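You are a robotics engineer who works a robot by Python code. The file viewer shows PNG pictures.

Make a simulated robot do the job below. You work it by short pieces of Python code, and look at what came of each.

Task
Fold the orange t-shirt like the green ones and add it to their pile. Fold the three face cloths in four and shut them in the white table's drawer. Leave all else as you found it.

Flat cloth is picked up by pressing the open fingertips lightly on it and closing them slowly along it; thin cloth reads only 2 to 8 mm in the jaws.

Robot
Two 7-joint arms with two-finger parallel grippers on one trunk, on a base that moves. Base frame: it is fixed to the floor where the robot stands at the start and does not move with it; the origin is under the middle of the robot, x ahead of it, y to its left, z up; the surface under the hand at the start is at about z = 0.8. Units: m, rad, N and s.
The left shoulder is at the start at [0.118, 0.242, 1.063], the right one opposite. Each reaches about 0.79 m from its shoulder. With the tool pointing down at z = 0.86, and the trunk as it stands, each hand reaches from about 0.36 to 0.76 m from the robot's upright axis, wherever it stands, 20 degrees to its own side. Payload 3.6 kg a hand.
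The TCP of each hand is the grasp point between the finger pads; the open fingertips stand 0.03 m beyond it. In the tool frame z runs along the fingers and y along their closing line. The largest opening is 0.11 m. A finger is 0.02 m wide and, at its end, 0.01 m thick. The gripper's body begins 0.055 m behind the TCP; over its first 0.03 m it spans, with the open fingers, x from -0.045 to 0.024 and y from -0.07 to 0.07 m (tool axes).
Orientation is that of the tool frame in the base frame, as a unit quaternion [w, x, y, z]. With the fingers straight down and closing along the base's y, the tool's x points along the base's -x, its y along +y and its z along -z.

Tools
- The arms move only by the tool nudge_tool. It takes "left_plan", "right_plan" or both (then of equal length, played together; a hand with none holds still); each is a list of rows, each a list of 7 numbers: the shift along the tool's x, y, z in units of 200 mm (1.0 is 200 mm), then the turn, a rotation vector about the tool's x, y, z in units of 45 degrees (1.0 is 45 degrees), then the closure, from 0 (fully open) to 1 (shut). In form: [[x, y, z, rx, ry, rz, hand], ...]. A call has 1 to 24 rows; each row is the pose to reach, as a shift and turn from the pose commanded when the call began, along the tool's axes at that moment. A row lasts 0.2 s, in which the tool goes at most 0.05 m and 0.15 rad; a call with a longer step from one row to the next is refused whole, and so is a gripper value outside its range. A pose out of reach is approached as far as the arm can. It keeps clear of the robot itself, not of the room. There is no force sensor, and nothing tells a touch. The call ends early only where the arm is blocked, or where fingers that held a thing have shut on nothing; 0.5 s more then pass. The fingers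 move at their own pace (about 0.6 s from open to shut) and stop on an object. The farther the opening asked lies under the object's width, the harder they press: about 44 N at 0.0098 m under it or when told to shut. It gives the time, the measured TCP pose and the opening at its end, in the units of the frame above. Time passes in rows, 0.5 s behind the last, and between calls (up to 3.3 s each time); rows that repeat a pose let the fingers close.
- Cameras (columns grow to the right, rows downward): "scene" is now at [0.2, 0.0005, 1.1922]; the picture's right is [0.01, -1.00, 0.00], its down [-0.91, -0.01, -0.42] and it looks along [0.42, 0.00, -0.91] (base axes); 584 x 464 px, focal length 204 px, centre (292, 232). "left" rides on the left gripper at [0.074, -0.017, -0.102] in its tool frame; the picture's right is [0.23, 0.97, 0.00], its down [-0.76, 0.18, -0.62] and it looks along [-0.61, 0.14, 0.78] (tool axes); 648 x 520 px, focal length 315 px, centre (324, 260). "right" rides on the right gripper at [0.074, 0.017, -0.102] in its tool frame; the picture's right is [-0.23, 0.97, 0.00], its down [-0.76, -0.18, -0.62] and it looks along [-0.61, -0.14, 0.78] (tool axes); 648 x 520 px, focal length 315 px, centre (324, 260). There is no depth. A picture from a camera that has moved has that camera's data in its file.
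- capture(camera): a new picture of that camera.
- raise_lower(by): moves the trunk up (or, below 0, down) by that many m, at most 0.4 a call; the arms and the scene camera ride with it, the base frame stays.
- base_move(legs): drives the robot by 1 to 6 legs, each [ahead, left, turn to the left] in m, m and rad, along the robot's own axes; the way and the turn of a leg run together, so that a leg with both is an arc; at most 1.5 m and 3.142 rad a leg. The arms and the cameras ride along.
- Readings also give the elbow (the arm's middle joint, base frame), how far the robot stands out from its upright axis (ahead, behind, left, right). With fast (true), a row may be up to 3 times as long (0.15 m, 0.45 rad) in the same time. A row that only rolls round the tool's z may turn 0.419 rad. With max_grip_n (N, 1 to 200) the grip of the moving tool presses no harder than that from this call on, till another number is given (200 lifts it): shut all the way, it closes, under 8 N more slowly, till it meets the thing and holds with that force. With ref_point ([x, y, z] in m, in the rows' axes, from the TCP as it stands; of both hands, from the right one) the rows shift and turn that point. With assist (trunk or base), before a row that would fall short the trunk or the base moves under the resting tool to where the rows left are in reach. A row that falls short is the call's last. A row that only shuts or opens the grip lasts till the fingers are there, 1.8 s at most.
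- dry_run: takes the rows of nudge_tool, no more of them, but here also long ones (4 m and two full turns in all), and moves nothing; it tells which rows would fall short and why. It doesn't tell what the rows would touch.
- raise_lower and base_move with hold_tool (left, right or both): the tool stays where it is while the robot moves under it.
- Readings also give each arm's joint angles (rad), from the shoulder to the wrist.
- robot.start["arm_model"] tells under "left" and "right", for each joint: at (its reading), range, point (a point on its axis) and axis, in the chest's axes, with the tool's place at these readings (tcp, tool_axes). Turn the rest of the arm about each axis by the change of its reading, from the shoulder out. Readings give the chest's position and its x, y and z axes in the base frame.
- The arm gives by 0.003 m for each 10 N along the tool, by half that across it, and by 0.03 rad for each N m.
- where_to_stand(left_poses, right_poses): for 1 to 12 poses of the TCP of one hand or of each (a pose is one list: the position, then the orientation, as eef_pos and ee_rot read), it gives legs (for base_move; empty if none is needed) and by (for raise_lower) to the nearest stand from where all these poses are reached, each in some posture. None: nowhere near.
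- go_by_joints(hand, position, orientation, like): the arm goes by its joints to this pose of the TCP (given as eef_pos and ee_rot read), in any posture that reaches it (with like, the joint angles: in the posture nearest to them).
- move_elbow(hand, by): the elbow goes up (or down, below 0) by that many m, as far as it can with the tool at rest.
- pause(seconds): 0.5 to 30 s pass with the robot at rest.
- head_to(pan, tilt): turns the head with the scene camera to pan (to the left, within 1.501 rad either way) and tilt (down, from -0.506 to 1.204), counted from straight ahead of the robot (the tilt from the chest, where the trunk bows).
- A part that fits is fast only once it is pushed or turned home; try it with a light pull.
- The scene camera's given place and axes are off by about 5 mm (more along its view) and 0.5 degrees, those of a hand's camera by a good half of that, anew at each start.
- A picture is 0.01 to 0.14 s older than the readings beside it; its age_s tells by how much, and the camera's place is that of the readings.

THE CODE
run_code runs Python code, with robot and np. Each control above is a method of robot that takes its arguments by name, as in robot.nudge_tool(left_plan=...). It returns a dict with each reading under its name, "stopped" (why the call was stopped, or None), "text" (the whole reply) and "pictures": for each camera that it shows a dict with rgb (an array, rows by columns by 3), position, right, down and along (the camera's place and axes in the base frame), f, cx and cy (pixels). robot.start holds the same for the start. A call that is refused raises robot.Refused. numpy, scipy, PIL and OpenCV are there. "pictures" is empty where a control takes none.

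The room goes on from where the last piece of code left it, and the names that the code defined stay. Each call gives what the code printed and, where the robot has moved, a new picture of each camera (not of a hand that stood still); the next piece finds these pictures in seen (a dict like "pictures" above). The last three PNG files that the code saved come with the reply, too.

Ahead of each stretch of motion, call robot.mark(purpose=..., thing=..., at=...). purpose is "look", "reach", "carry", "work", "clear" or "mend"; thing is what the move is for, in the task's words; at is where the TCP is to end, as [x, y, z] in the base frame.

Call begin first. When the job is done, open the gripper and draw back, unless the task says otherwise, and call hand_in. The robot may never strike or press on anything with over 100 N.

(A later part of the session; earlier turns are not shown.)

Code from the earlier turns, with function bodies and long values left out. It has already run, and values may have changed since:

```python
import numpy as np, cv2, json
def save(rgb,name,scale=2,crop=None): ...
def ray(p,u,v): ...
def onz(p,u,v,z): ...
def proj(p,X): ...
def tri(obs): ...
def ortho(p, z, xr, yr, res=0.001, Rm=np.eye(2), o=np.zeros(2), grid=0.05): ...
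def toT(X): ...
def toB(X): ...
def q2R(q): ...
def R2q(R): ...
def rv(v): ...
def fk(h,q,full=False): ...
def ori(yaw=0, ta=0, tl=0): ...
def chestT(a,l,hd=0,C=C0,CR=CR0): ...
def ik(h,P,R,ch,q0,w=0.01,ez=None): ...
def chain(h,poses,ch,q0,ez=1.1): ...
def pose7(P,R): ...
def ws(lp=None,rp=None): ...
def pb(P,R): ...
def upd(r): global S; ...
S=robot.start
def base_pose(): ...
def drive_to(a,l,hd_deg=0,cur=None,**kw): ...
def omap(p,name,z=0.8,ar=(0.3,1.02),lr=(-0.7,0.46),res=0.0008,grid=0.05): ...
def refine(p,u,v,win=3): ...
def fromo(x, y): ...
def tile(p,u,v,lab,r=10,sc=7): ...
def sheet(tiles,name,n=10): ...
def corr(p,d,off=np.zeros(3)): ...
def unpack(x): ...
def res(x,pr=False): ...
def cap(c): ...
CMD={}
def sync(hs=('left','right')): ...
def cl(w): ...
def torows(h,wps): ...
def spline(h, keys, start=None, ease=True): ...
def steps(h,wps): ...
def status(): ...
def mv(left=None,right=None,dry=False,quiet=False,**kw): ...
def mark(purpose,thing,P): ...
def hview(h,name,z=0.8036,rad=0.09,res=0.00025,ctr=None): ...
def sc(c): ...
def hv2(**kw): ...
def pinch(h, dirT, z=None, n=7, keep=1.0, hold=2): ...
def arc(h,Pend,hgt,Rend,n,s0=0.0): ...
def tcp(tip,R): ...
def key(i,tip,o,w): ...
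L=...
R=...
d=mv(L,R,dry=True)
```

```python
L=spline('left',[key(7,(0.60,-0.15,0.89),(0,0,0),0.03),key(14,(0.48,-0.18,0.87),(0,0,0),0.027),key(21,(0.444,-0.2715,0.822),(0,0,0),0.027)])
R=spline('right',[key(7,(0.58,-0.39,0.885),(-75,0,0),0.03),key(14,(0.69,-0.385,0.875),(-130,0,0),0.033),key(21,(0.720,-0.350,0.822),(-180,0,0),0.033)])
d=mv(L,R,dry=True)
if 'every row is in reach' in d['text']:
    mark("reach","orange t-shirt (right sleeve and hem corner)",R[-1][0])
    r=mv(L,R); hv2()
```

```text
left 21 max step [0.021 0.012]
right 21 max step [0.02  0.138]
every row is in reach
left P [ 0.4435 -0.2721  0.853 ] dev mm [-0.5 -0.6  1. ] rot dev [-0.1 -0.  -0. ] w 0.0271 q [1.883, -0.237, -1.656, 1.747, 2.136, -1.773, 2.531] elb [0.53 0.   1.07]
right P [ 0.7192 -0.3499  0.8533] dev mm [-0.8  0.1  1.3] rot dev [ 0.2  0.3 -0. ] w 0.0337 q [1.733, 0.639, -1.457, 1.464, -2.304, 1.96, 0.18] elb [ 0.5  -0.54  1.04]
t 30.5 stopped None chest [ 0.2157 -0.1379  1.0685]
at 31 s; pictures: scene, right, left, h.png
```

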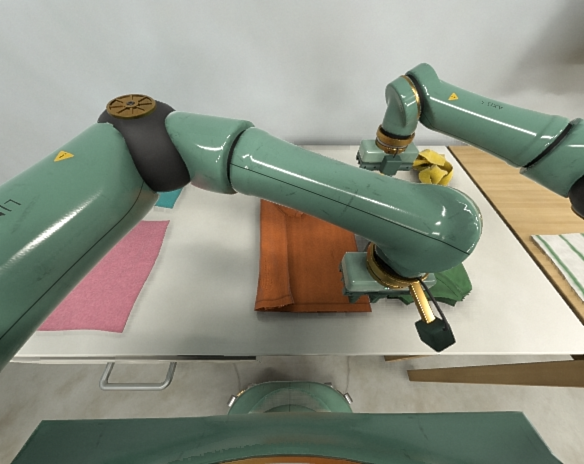

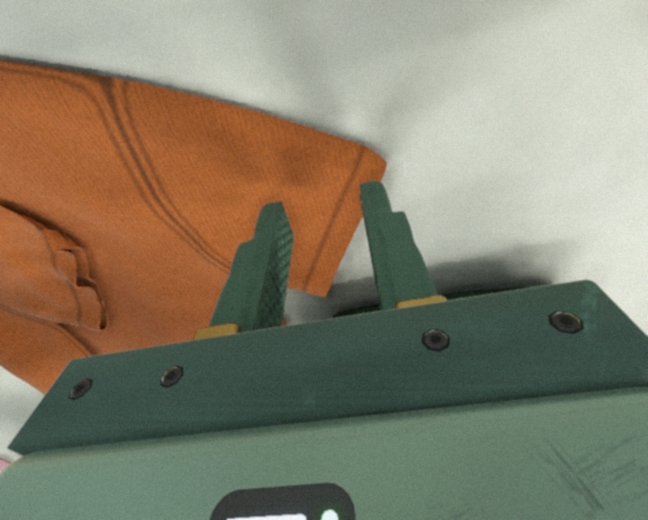

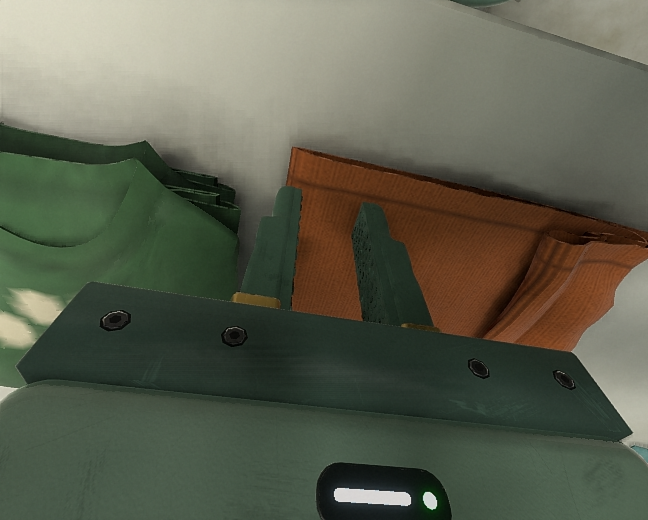

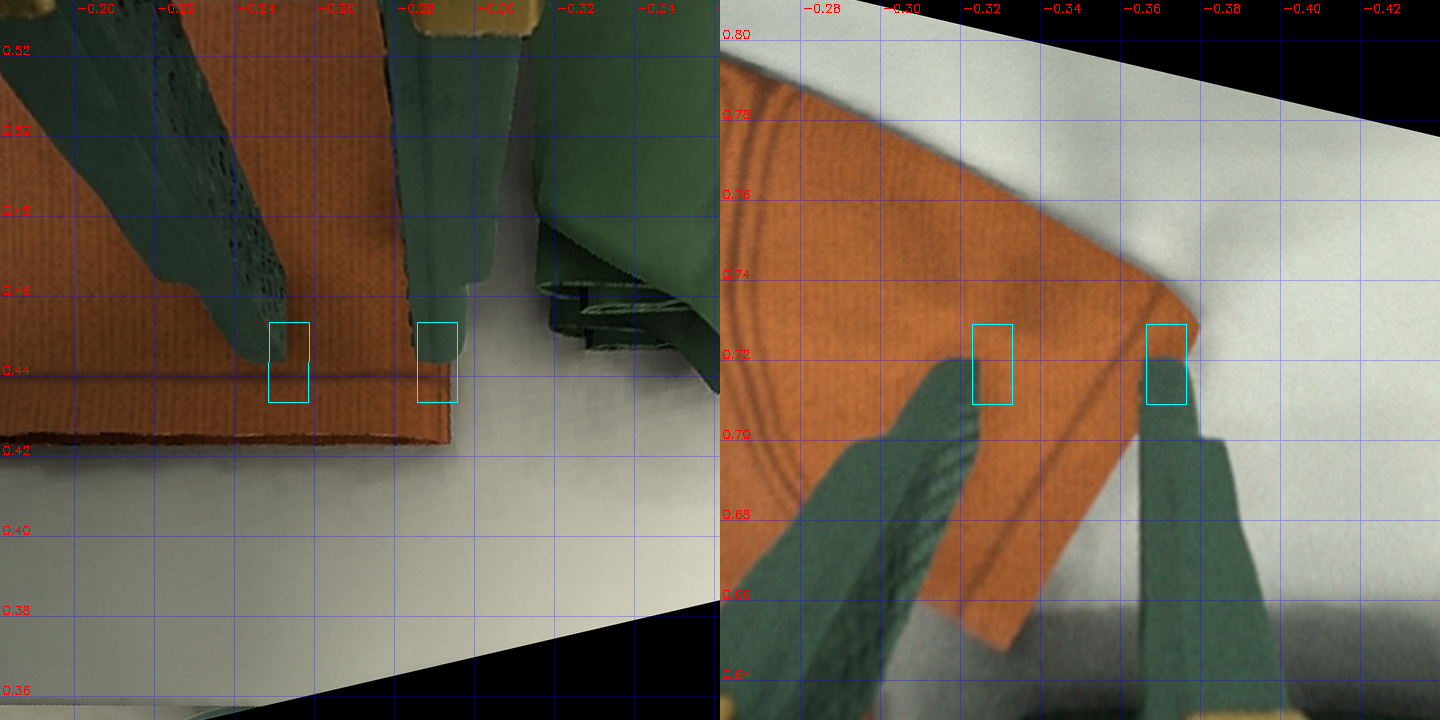

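```python
def touch(tg,n=4,press=0.0025,maxtry=3):
    # tg: hand -> (a,l,z_tcp,R)
    pl={h:spline(h,[(n,np.array(v[:3],float),v[3],CMD[h][2])]) for h,v in tg.items()}
    mv(**pl)
    for k in range(maxtry):
        dev={h:toT(S[h+'_eef_pos'])[2]-CMD[h][0][2] for h in tg}
        low=[h for h in tg if dev[h]<0.0018]
        if not low: break
        mv(**{h:[(CMD[h][0]-[0,0,0.003],CMD[h][1],CMD[h][2])] for h in low})
    return {h:toT(S[h+'_eef_pos'])[2]-press for h in tg}
def pinch(h,dirT,z=None,n=7,keep=1.0,hold=1):
    P,R,g=CMD[h]; w0=(1-g)*0.11; out=[]; P=P.copy()
    if z is not None: P[2]=z
    d=np.array(list(dirT)+[0.0])
    for i in range(1,n+1):
        w=w0*(1-i/n); wl=w0*(1-min(1,(i+0.6)/n))
        out.append((P+d*keep*(w0-max(wl,0.004))/2,R,cl(w)))
    return out+[out[-1]]*hold
mark("reach","orange t-shirt (right sleeve and hem corner)",(0.726,-0.334,0.829))
zz=touch({'left':(0.440,-0.2705,0.8285,ori(0)),'right':(0.726,-0.348,0.826,ori(-180))})
print(zz)
r=mv(pinch('left',(0,1),zz['left']),pinch('right',(0,1),zz['right']))
hv2()
L=arc('left',(0.441,-0.200,0.816),0.022,ori(0,-12,-35),14)
R=arc('right',(0.724,-0.126,0.818),0.07,ori(-180,0,-18),14)
mv(L,R,dry=True)
```

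```text
left P [ 0.4396 -0.2709  0.8321] dev mm [-0.4 -0.4  3.6] rot dev [-0.1 -0.1 -0. ] w 0.0271 q [1.841, -0.243, -1.696, 1.752, 2.077, -1.742, 2.531] elb [0.53 0.   1.06]
right P [ 0.725  -0.3476  0.8281] dev mm [-1.   0.4  2.1] rot dev [ 0.  -0.1 -0. ] w 0.0327 q [1.686, 0.614, -1.461, 1.422, -2.318, 1.904, 0.19] elb [ 0.5  -0.53  1.02]
t 31.9 stopped None chest [ 0.2151 -0.1376  1.0687]
{'left': np.float64(0.8296), 'right': np.float64(0.8256)}
left P [ 0.4391 -0.2598  0.8323] dev mm [-0.9 -0.8  2.7] rot dev [-0.2  0.1 -0. ] w 0.0033 q [1.847, -0.206, -1.7, 1.803, 2.07, -1.731, 2.539] elb [0.53 0.01 1.06]
right P [ 0.7255 -0.3329  0.8282] dev mm [-0.5  0.6  2.6] rot dev [-0.1 -0.4 -0.1] w 0.0026 q [1.688, 0.583, -1.463, 1.419, -2.325, 1.908, 0.22] elb [ 0.51 -0.53  1.02]
t 34.0 stopped None chest [ 0.2153 -0.1379  1.0685]
left 14 max step [0.009 0.055]
right 14 max step [0.025 0.027]
every row is in reach
at 34 s; pictures: scene, right, left, h.png
```

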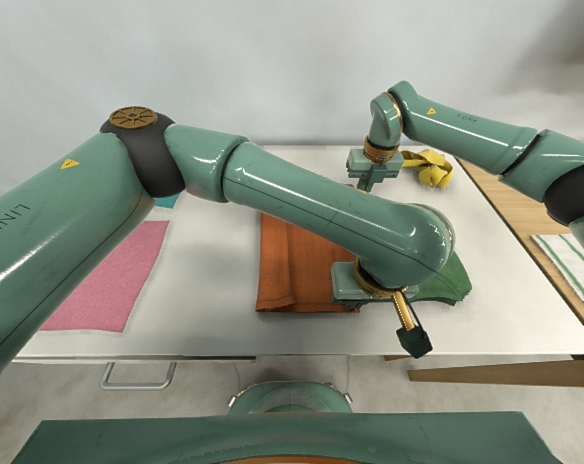

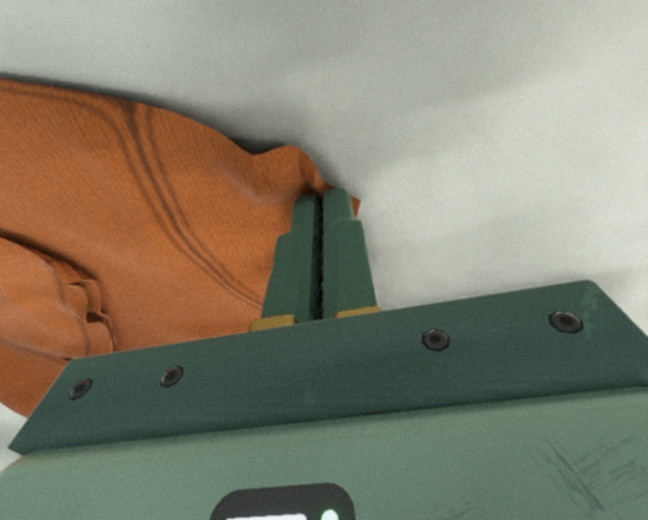

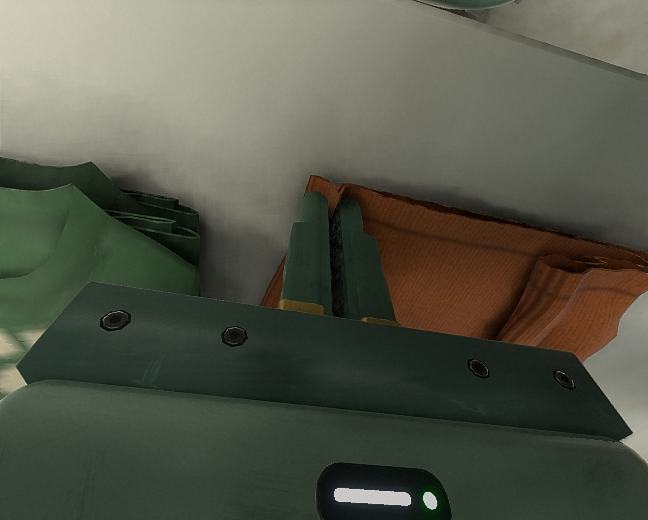

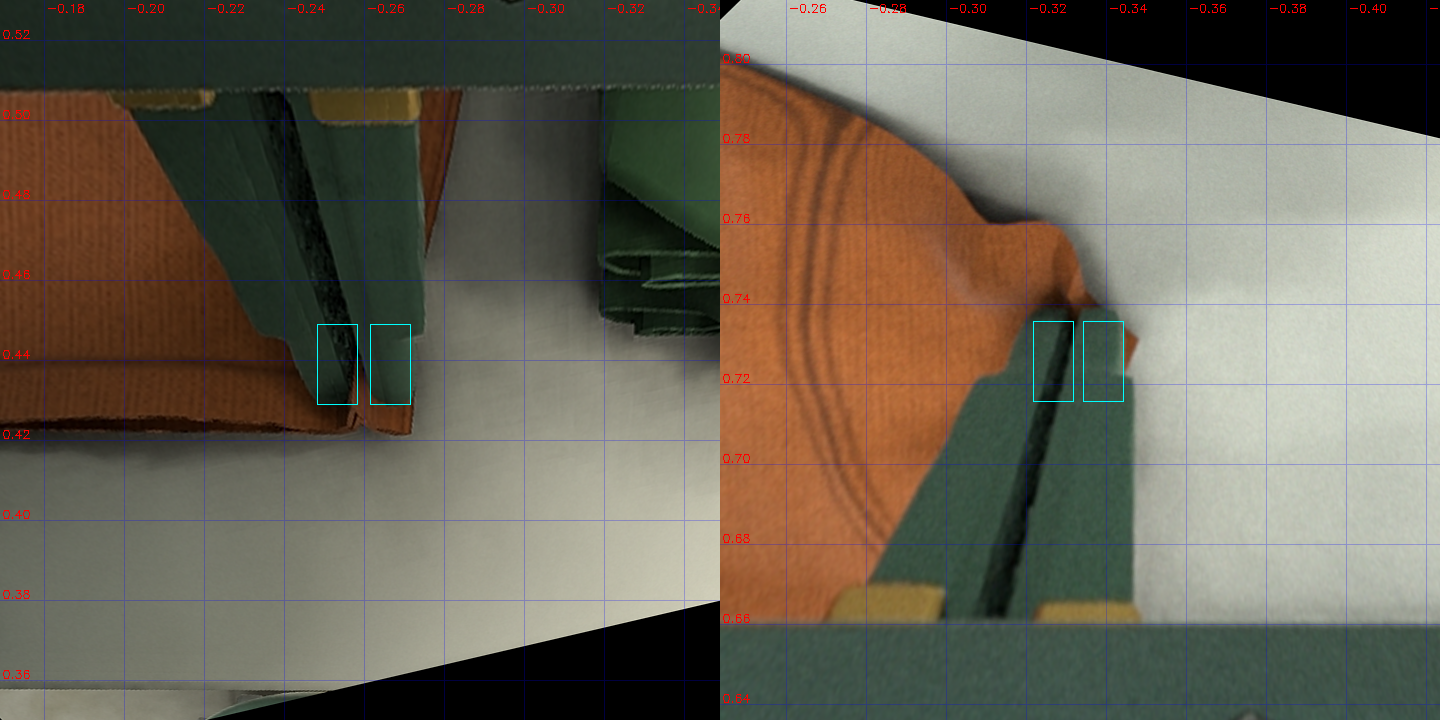

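```python
L=arc('left',(0.441,-0.207,0.816),0.020,ori(0,-12,-38),14)
R=arc('right',(0.724,-0.123,0.821),0.07,ori(-180,0,-18),14)
d=mv(L,R,dry=True)
if 'every row is in reach' in d['text']:
    mark("work","orange t-shirt (fold right side in)",R[-1][0])
    r=mv(L,R); hv2()
```

```text
left 14 max step [0.008 0.059]
right 14 max step [0.026 0.027]
every row is in reach
left P [ 0.4465 -0.1884  0.8404] dev mm [-0.2  0.3  1.4] rot dev [-0.2  0.1  0.1] w 0.0033 q [1.37, 0.442, -1.401, 2.243, 1.679, -1.306, 2.073] elb [0.5  0.21 0.93]
right P [ 0.7229 -0.1138  0.8507] dev mm [-1.1 -0.   1.2] rot dev [ 0.3 -0.   0.1] w 0.0023 q [1.838, -0.26, -1.71, 0.679, -2.396, 2.142, 0.188] elb [ 0.53 -0.27  1.06]
t 37.4 stopped None chest [ 0.2158 -0.138   1.068 ]
at 38 s; pictures: scene, right, left, h.png
```

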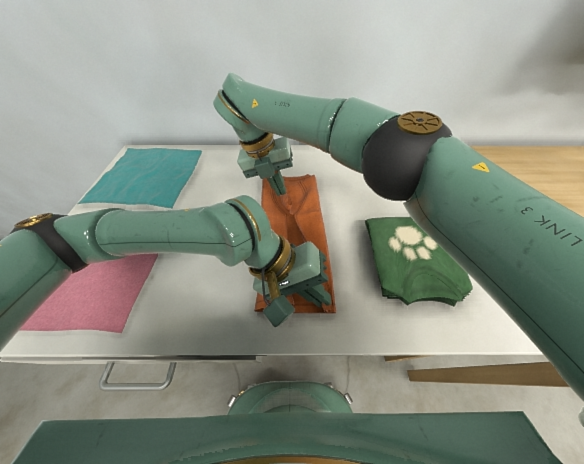

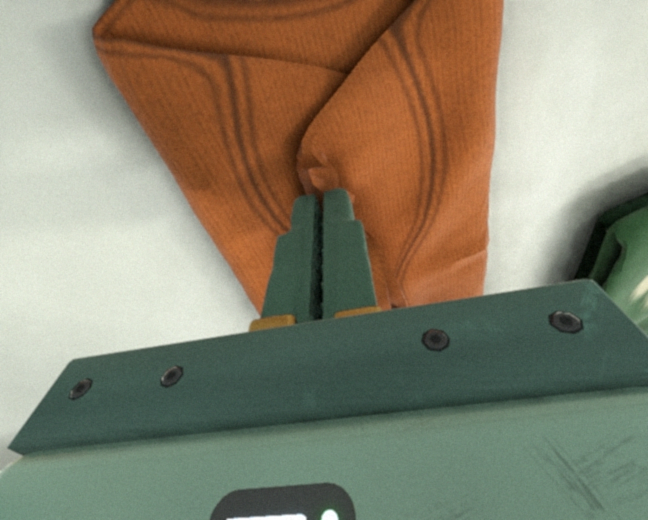

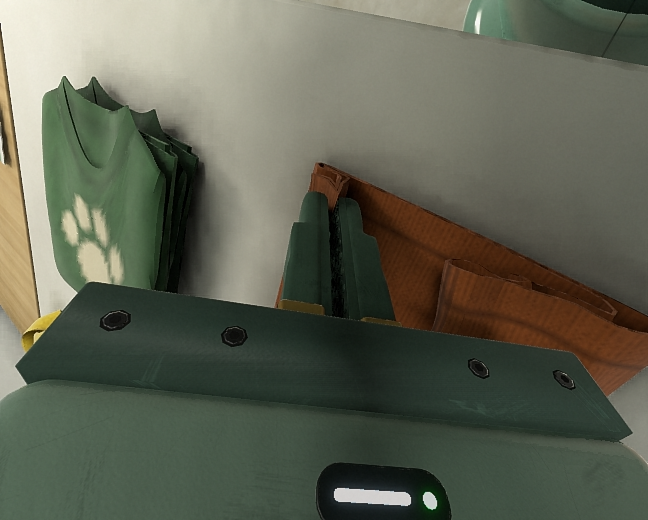

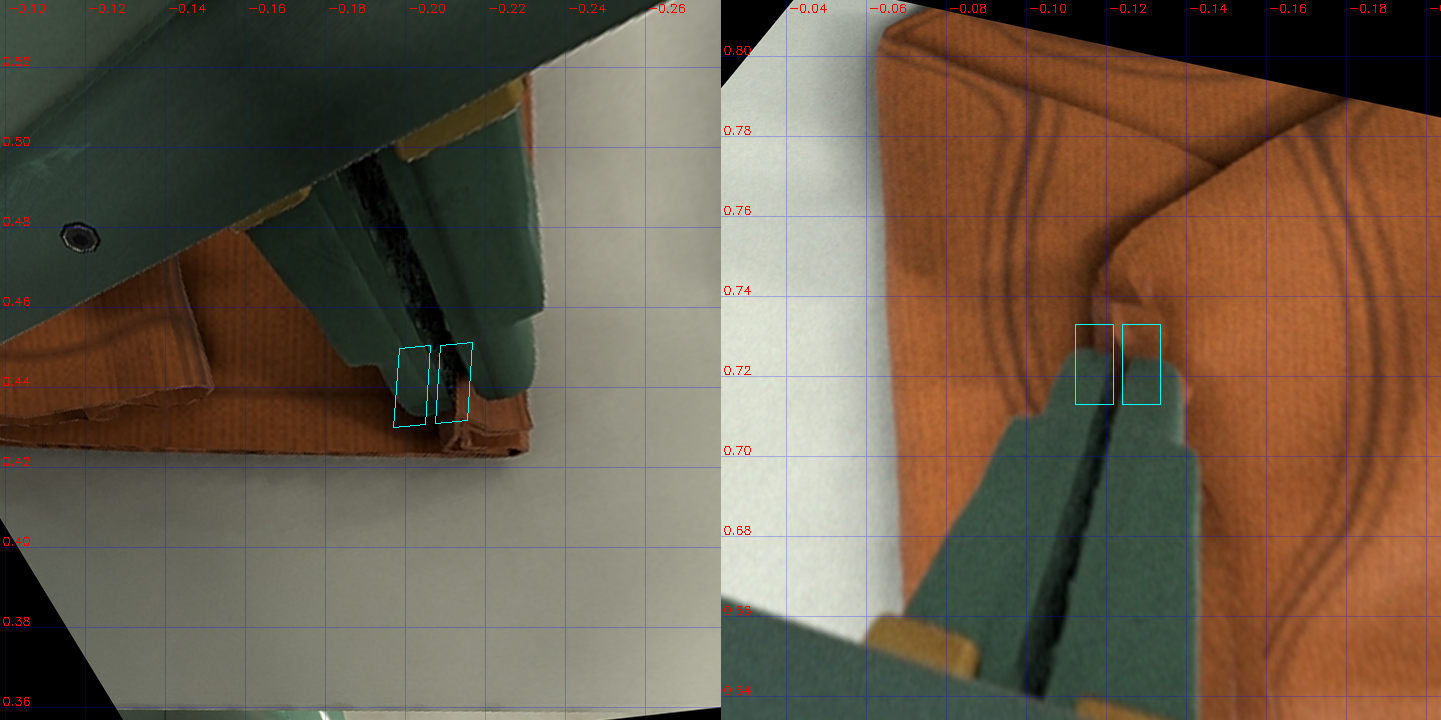

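```python
L=spline('left',[key(3,(0.441,-0.201,0.819),(0,-12,-34),0.02),key(5,(0.443,-0.190,0.816),(0,-12,-18),0.02),key(8,(0.447,-0.168,0.818),(0,-12,-3),0.02),key(11,(0.46,-0.13,0.865),(-8,-6,0),0.025),key(17,(0.56,-0.01,0.89),(-40,0,0),0.035)])
R=spline('right',[key(3,(0.724,-0.118,0.822),(-180,0,-10),0.028),key(5,(0.722,-0.108,0.817),(-180,0,0),0.028),key(8,(0.720,-0.070,0.818),(-180,0,8),0.028),key(11,(0.72,-0.10,0.87),(-190,0,5),0.03),key(17,(0.73,-0.25,0.89),(-230,0,0),0.035)])
d=mv(L,R,dry=True)
if 'every row is in reach' in d['text']:
    mark("work","orange t-shirt (smooth the folded-in side)",R[7][0])
    r=mv(L,R)
    omap(cap('scene'),'o0.png',z=0.806,ar=(0.38,0.88),lr=(-0.52,0.16),res=0.0006,grid=0.02)
    omap(cap('right'),'o1.png',z=0.808,ar=(0.4,0.9),lr=(-0.36,0.05),res=0.0005,grid=0.02)
```

```text
left 17 max step [0.033 0.139]
right 17 max step [0.032 0.117]
every row is in reach
left P [ 0.5597 -0.0099  0.9212] dev mm [-0.3  0.1  1.2] rot dev [-0.1  0.2  0.1] w 0.0333 q [1.854, 0.649, -1.408, 2.105, 2.389, -2.115, 1.491] elb [0.5  0.27 1.07]
right P [ 0.729  -0.2497  0.9215] dev mm [-1.   0.3  1.5] rot dev [ 0.3 -0.2 -0.1] w 0.0343 q [1.796, 0.358, -1.318, 1.314, -2.473, 2.224, 1.023] elb [ 0.54 -0.46  1.05]
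t 41.5 stopped None chest [ 0.216  -0.1378  1.0676]
at 41 s; pictures: scene, right, left, o0.png, o1.png
```

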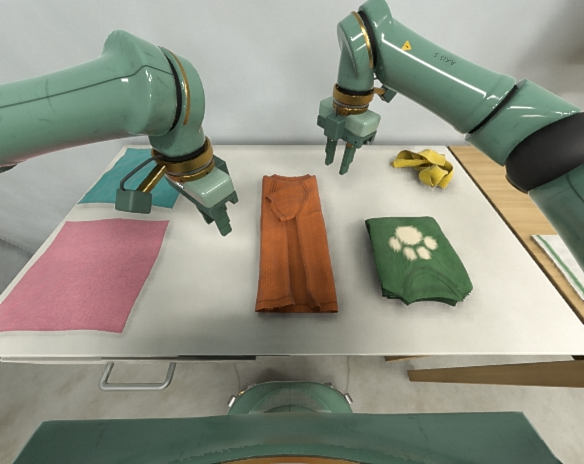

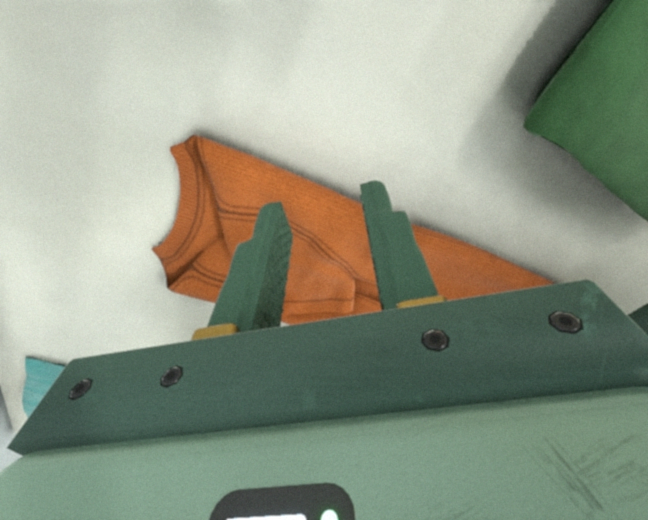

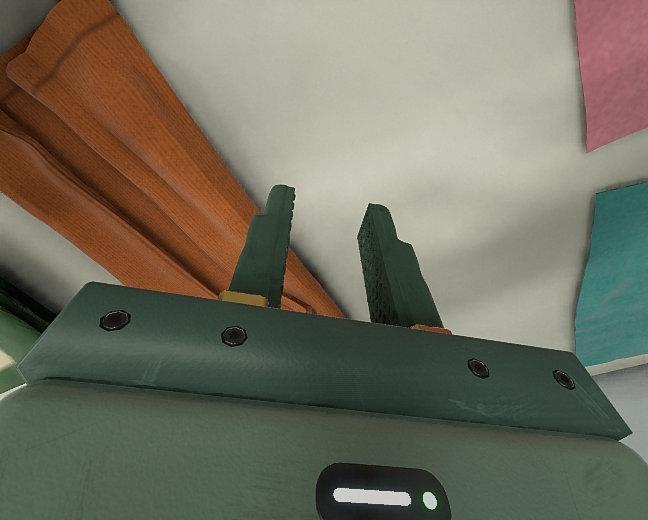

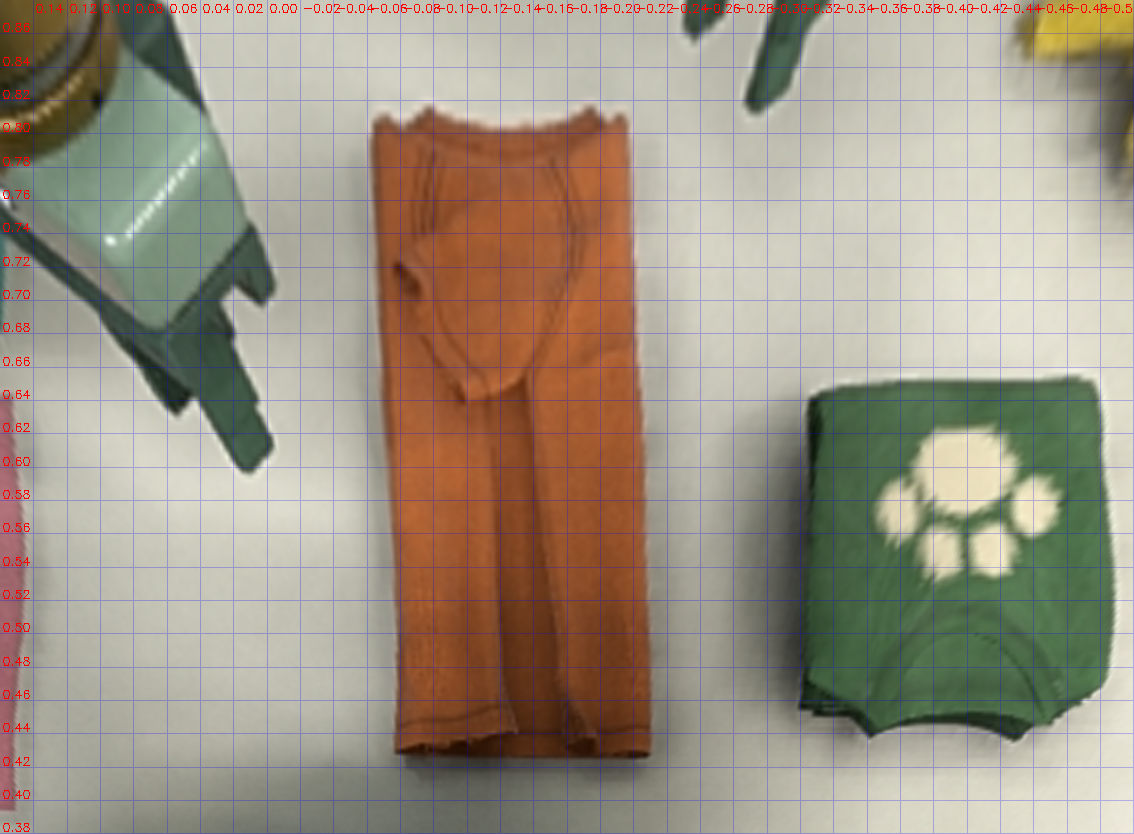

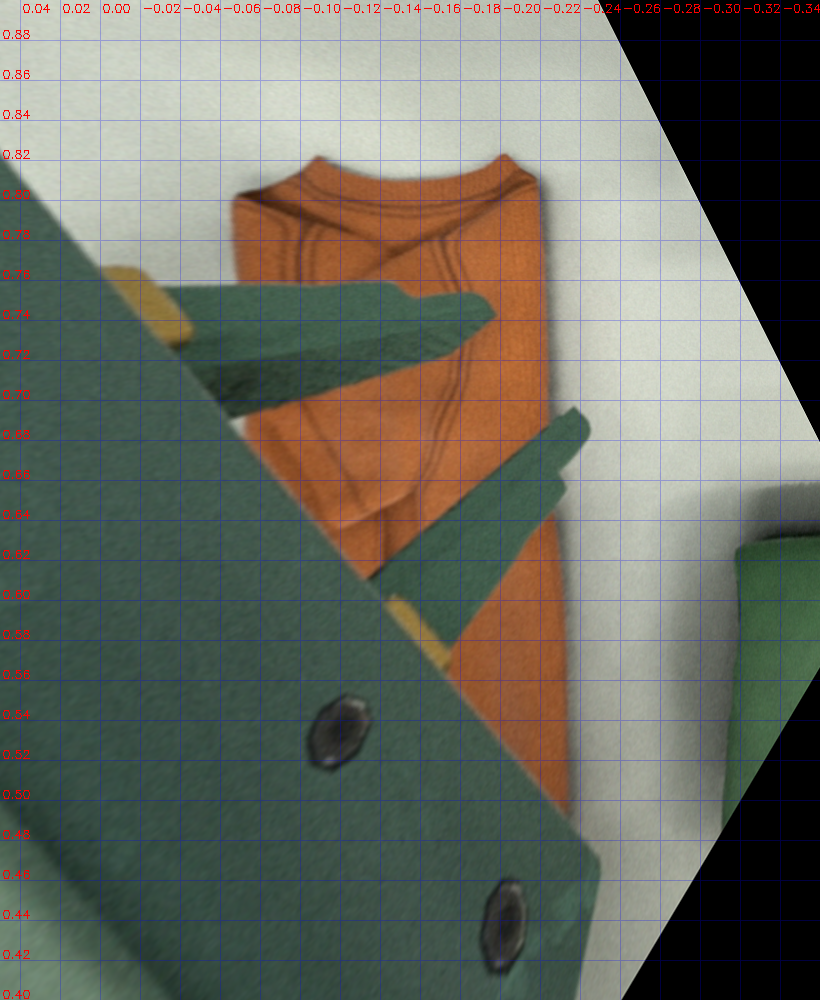

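```python
def coarse(keys): return [(k[1],k[2],k[3]) for k in keys]
for yr,ta in((-270,25),(-262,20),(-262,10)):
    Lk=[key(0,(0.776,-0.078,0.83),(-90,0,0),.035),key(0,(0.776,-0.078,0.804),(-90,0,0),.035),key(0,(0.70,-0.08,0.90),(-90,5,0),0),key(0,(0.62,-0.085,0.925),(-90,12,0),0),key(0,(0.54,-0.09,0.895),(-90,ta,0),0),key(0,(0.485,-0.092,0.825),(-90,ta,0),0),key(0,(0.44,-0.092,0.825),(-90,-5,0),0.03)]
    Rk=[key(0,(0.778,-0.204,0.83),(-270,0,0),.035),key(0,(0.778,-0.204,0.80),(-270,0,0),.035),key(0,(0.70,-0.206,0.90),(-270,5,0),0),key(0,(0.62,-0.211,0.925),(-270,12,0),0),key(0,(0.54,-0.215,0.895),(yr,ta,0),0),key(0,(0.485,-0.217,0.825),(yr,ta,0),0),key(0,(0.44,-0.217,0.825),(yr,-5,0),0.03)]
    print(yr,ta);mv(coarse(Lk),coarse(Rk),dry=True)
```

```text
-270 25
left 7 max step [0.234 0.873]
right 7 max step [0.128 0.698]
right hand would fall short: row 6, 7 (row 6: joint 4, 5 at its end (1 is at the shoulder); short by 0.034 m and 0.0 rad; another posture of the arm reaches the last pose; with assist the robot looks for a place from which the rows are in reach)
-262 20
left 7 max step [0.234 0.873]
right 7 max step [0.128 0.698]
right hand would fall short: row 6 (row 6: joint 4, 5 at its end (1 is at the shoulder); short by 0.006 m and 0.0 rad; another posture of the arm reaches the last pose; with assist the robot looks for a place from which the rows are in reach)
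-262 10
left 7 max step [0.234 0.873]
right 7 max step [0.128 0.698]
every row is in reach
at 41 s; pictures: scene
```

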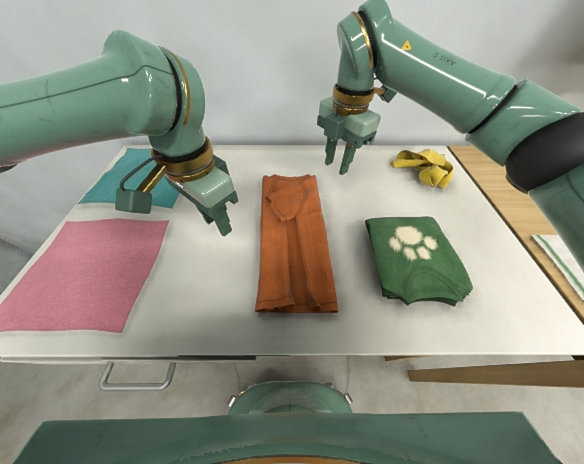

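```python
L=spline('left',[key(6,(0.71,-0.04,0.875),(-75,0,-4),.035),key(11,(0.777,-0.078,0.826),(-90,0,-4),.035)])
R=spline('right',[key(6,(0.765,-0.225,0.865),(-258,0,4),.035),key(11,(0.780,-0.204,0.826),(-270,0,4),.035)])
d=mv(L,R,dry=True)
if 'every row is in reach' in d['text']:
    mark("reach","orange t-shirt (shoulders)",L[-1][0])
    r=mv(L,R); hv2(z=0.807)
```

```text
left 11 max step [0.031 0.102]
right 11 max step [0.011 0.082]
every row is in reach
left P [ 0.7768 -0.0758  0.8568] dev mm [-0.2  0.1  0.9] rot dev [ 0.   0.2 -0. ] w 0.0333 q [1.592, 0.054, -1.014, 0.878, 1.84, -2.185, -0.11] elb [0.54 0.1  1.  ]
right P [ 0.7791 -0.2061  0.8564] dev mm [-0.9  0.   0.5] rot dev [-0.1 -0.   0.1] w 0.0343 q [1.693, 0.127, -1.278, 0.895, -2.475, 2.005, 1.641] elb [ 0.55 -0.39  1.02]
t 44.1 stopped None chest [ 0.2161 -0.1378  1.0676]
at 44 s; pictures: scene, right, left, h.png
```

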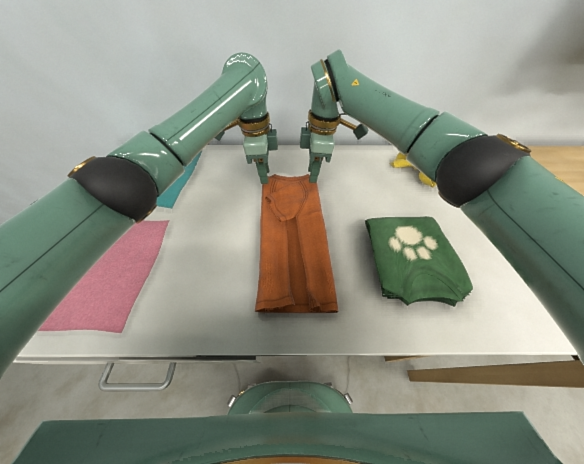

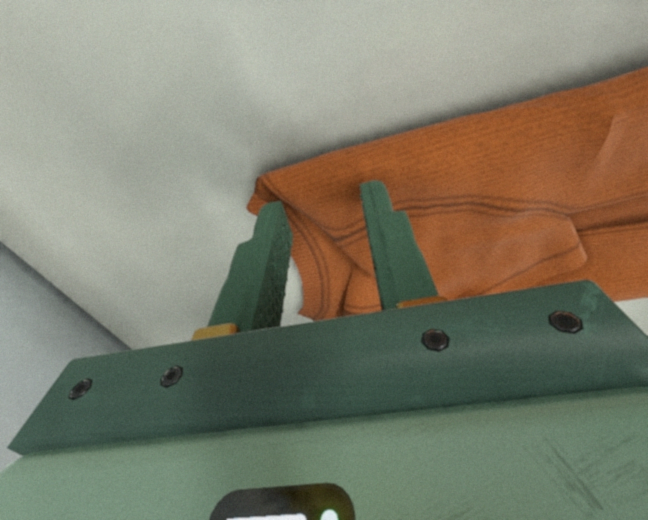

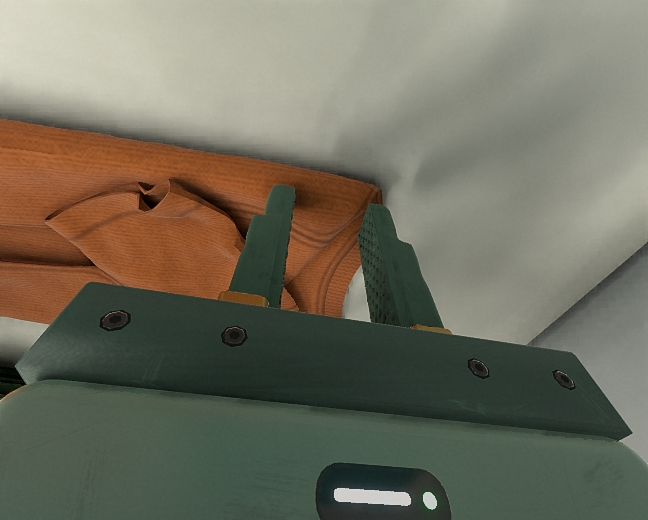

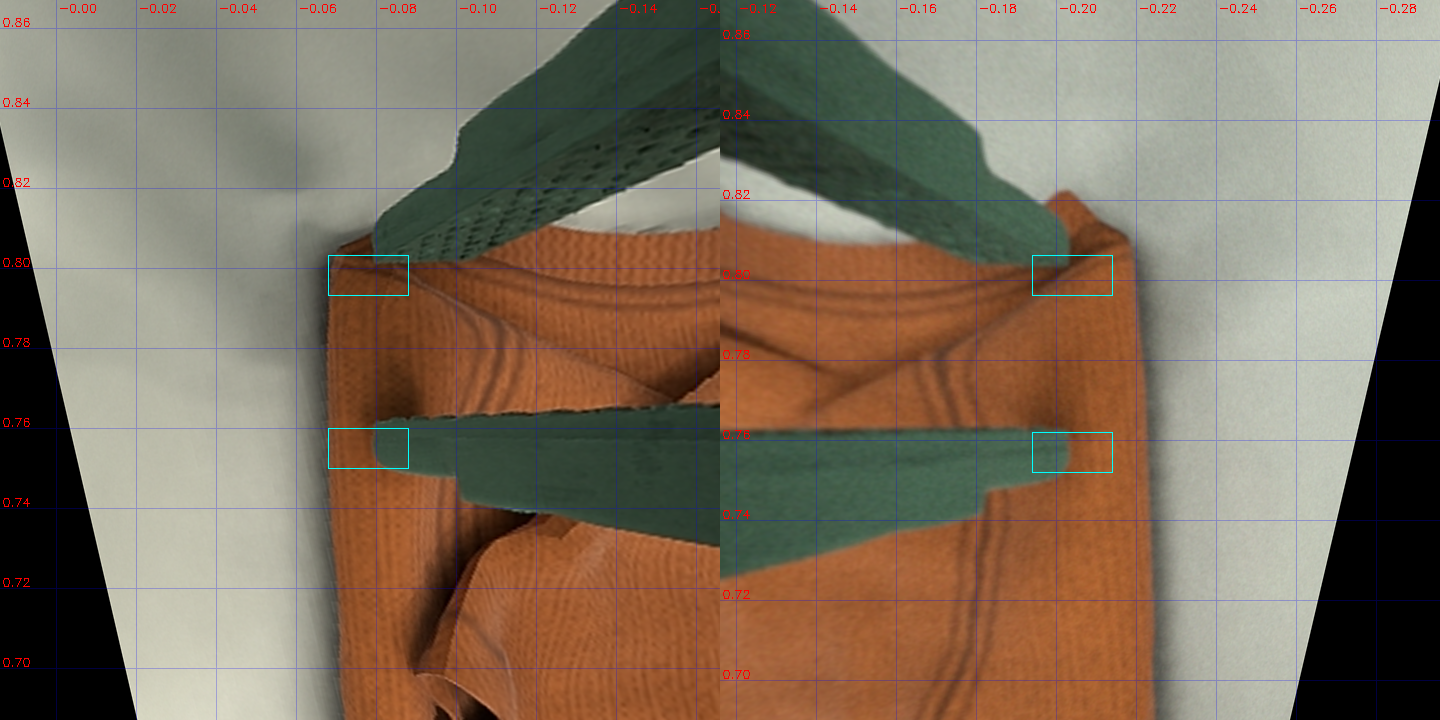

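```python
mark("reach","orange t-shirt (shoulders)",(0.762,-0.078,0.833))
zz=touch({'left':(0.777,-0.078,0.832,ori(-90,0,-4)),'right':(0.780,-0.207,0.828,ori(-270,0,4))},press=0.003)
r=mv(pinch('left',(-1,0),zz['left'],keep=0.9),pinch('right',(-1,0),zz['right'],keep=0.9))
save(cap('left')['rgb'],'a.png',4,(200,110,460,330));save(cap('right')['rgb'],'b.png',4,(200,110,460,330))
```

```text
left P [ 0.7765 -0.0778  0.8349] dev mm [-0.5  0.2  2.9] rot dev [ 0.1  0.  -0. ] w 0.0333 q [1.555, 0.047, -1.019, 0.862, 1.777, -2.122, -0.157] elb [0.54 0.09 0.99]
right P [ 0.7792 -0.2064  0.8313] dev mm [-0.8  0.6  3.3] rot dev [ 0.  -0.1  0.2] w 0.0347 q [1.648, 0.12, -1.276, 0.876, -2.48, 1.95, 1.653] elb [ 0.54 -0.39  1.01]
t 45.3 stopped None chest [ 0.2152 -0.1379  1.0679]
left P [ 0.7633 -0.0784  0.8353] dev mm [ 0.3 -0.4  3.4] rot dev [ 0.1  0.  -0. ] w 0.0069 q [1.529, 0.093, -1.031, 0.984, 1.819, -2.161, -0.07] elb [0.54 0.11 0.98]
right P [ 0.7654 -0.2063  0.831 ] dev mm [-0.7  0.7  2.7] rot dev [ 0.2 -0.2  0.1] w 0.0063 q [1.628, 0.171, -1.276, 1.004, -2.489, 1.969, 1.712] elb [ 0.54 -0.4   1.  ]
t 52.1 stopped None chest [ 0.2155 -0.1379  1.0677]
at 52 s; pictures: scene, right, left, a.png, b.png
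```

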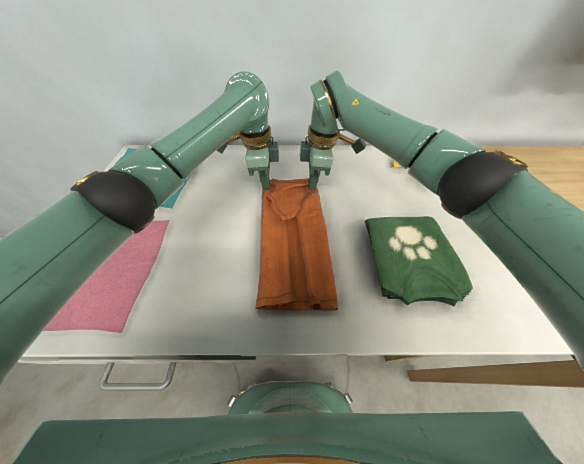

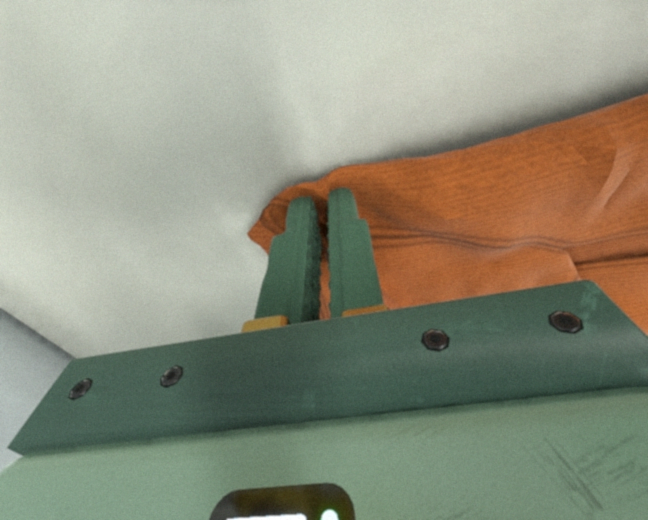

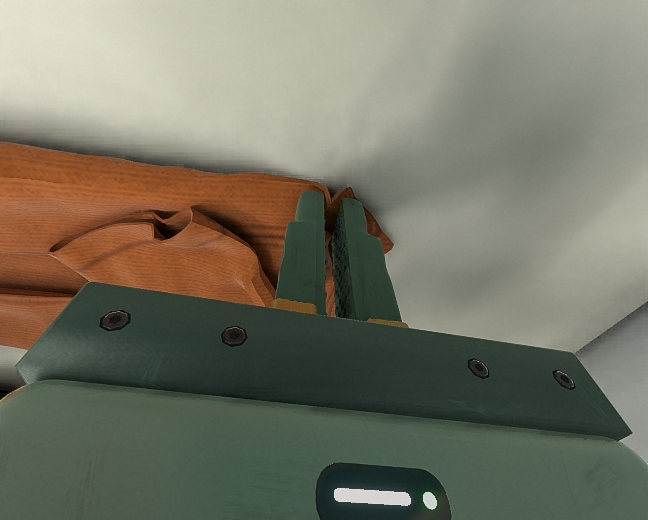

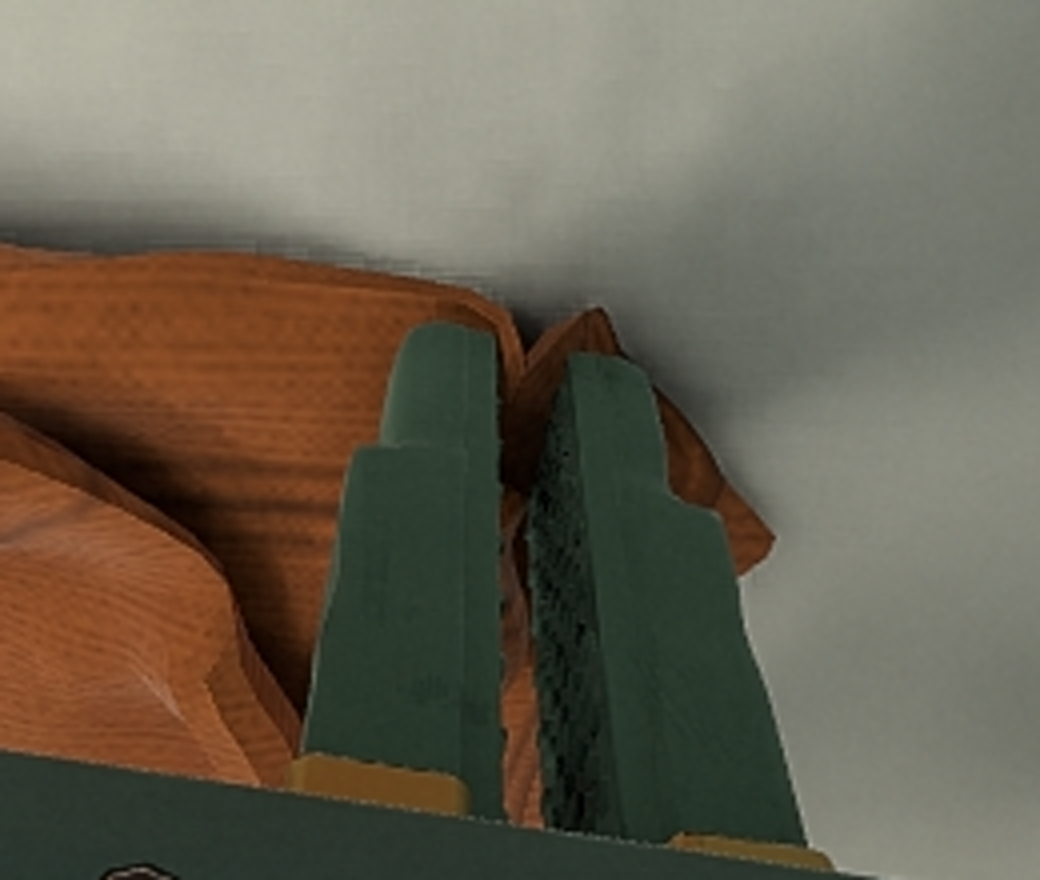

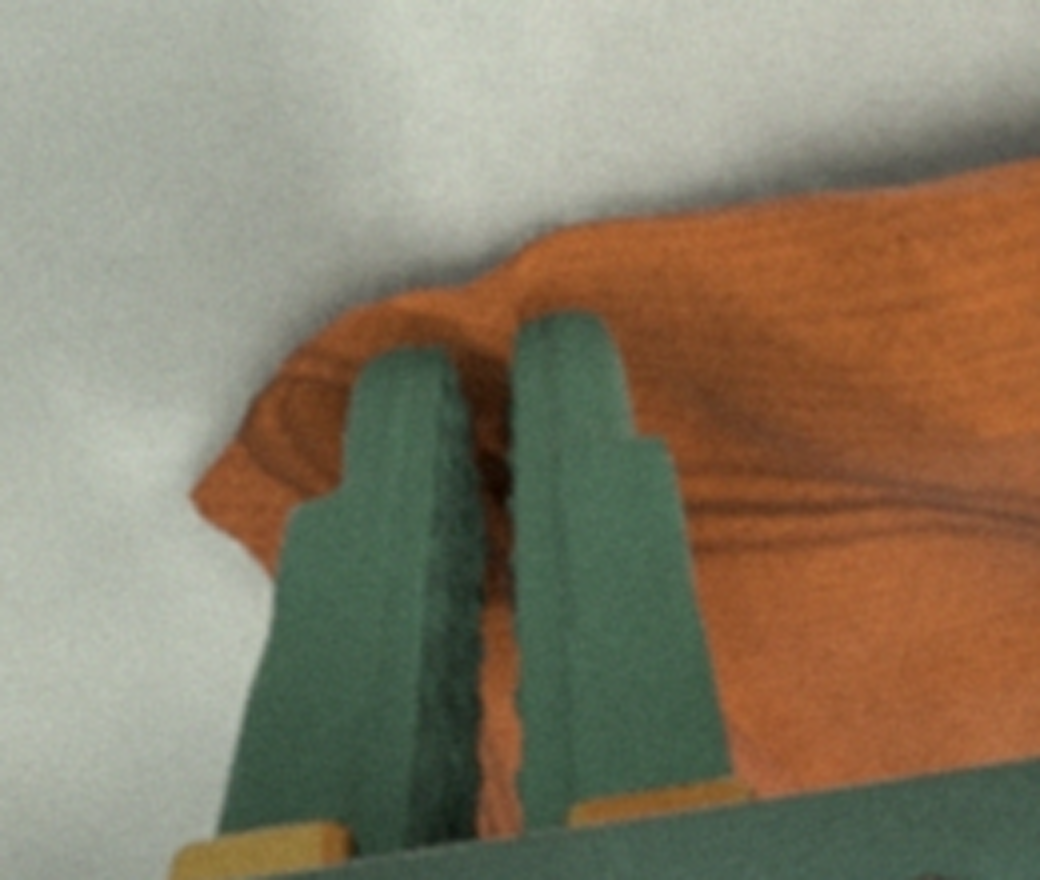

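```python
L=arc('left',(0.496,-0.0895,0.824),0.088,ori(-90,15,-4),18)
R=arc('right',(0.498,-0.2145,0.821),0.088,ori(-264,15,4),18)
d=mv(L,R,dry=True)
if 'every row is in reach' in d['text']:
    mark("work","orange t-shirt (fold in half)",L[-1][0])
    r=mv(L,R); hv2(z=0.81,rad=0.12,res=0.00033)
```

```text
left 18 max step [0.025 0.017]
right 18 max step [0.025 0.019]
every row is in reach
left P [ 0.4881 -0.0869  0.8539] dev mm [-0.2  0.5  1. ] rot dev [-0.2  0.1 -0.1] w 0.0066 q [1.576, 0.4, -1.447, 2.403, 1.943, -2.244, 1.147] elb [0.52 0.2  0.99]
right P [ 0.4891 -0.2168  0.8511] dev mm [-1.1 -0.2  1.2] rot dev [ 0.3  0.2 -0.1] w 0.003 q [1.595, 0.518, -1.468, 2.466, -2.754, 2.166, 2.595] elb [ 0.51 -0.51  1.  ]
t 56.9 stopped None chest [ 0.2157 -0.1378  1.0679]
at 57 s; pictures: scene, right, left, h.png
```

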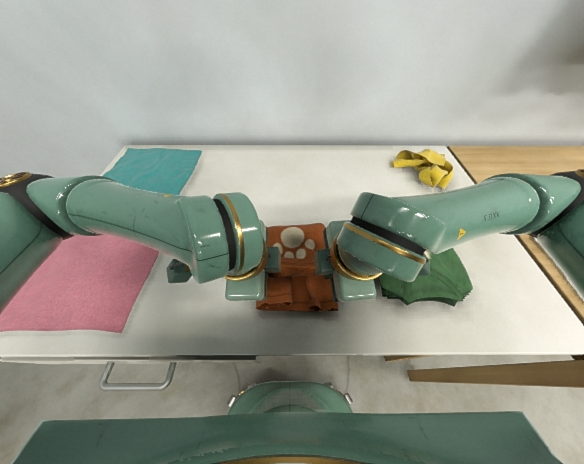

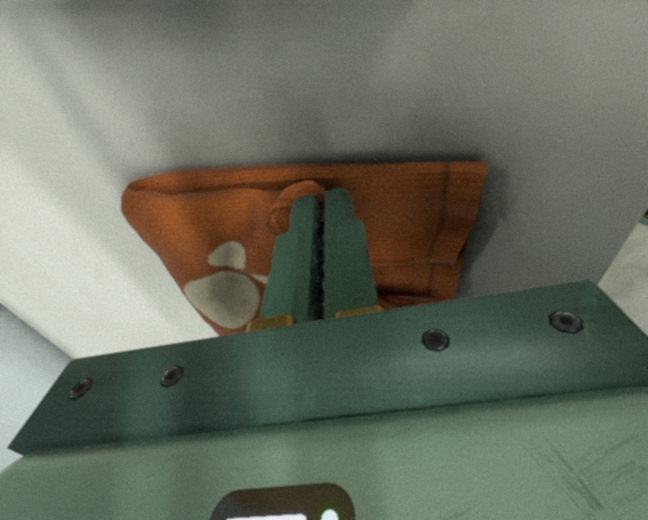

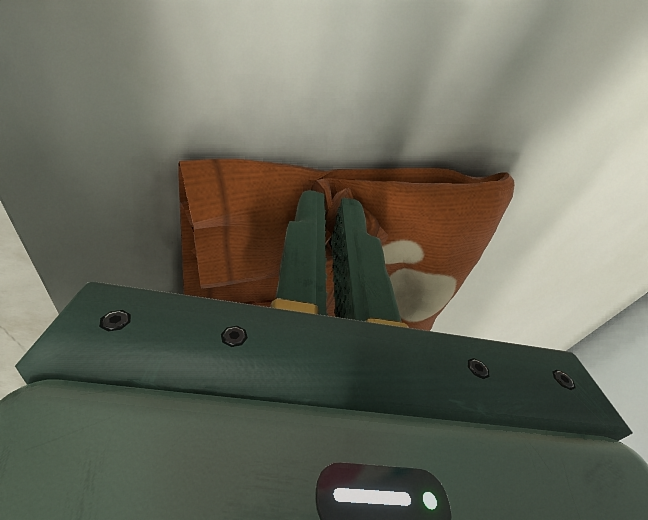

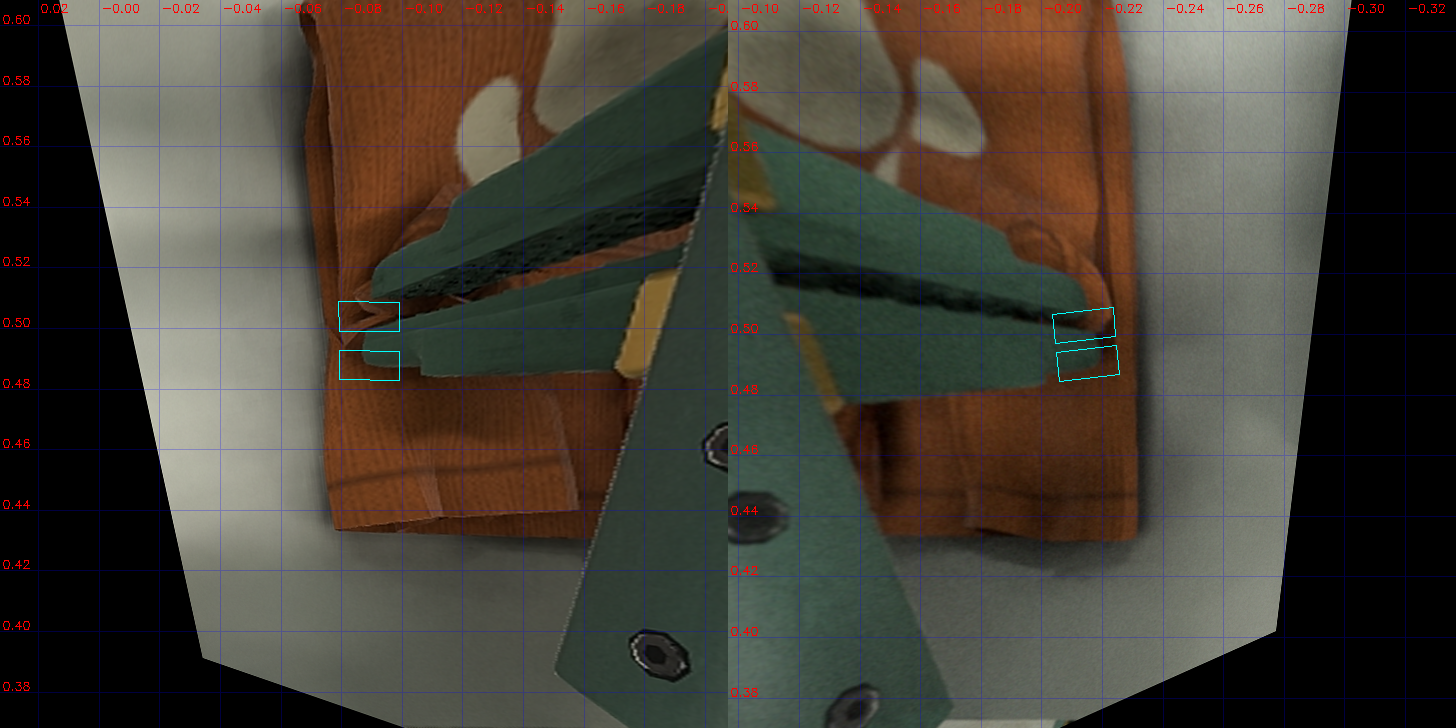

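```python
save(cap('scene')['rgb'],'a.png',8,(230,205,370,325))
L=spline('left',[key(3,(0.497,-0.091,0.826),(-90,8,-4),0.03),key(5,(0.492,-0.093,0.821),(-90,0,-4),0.03),key(11,(0.432,-0.095,0.820),(-90,-12,-4),0.022),key(16,(0.435,-0.07,0.87),(-80,-10,-4),0.04)])
R=spline('right',[key(3,(0.499,-0.213,0.823),(-264,8,4),0.03),key(5,(0.494,-0.211,0.818),(-264,0,4),0.03),key(11,(0.434,-0.210,0.817),(-260,-12,4),0.022),key(16,(0.437,-0.235,0.87),(-250,-10,4),0.04)])
d=mv(L,R,dry=True)
```

```text
left 16 max step [0.016 0.07 ]
right 16 max step [0.017 0.07 ]
every row is in reach
at 61 s; pictures: scene, a.png
```

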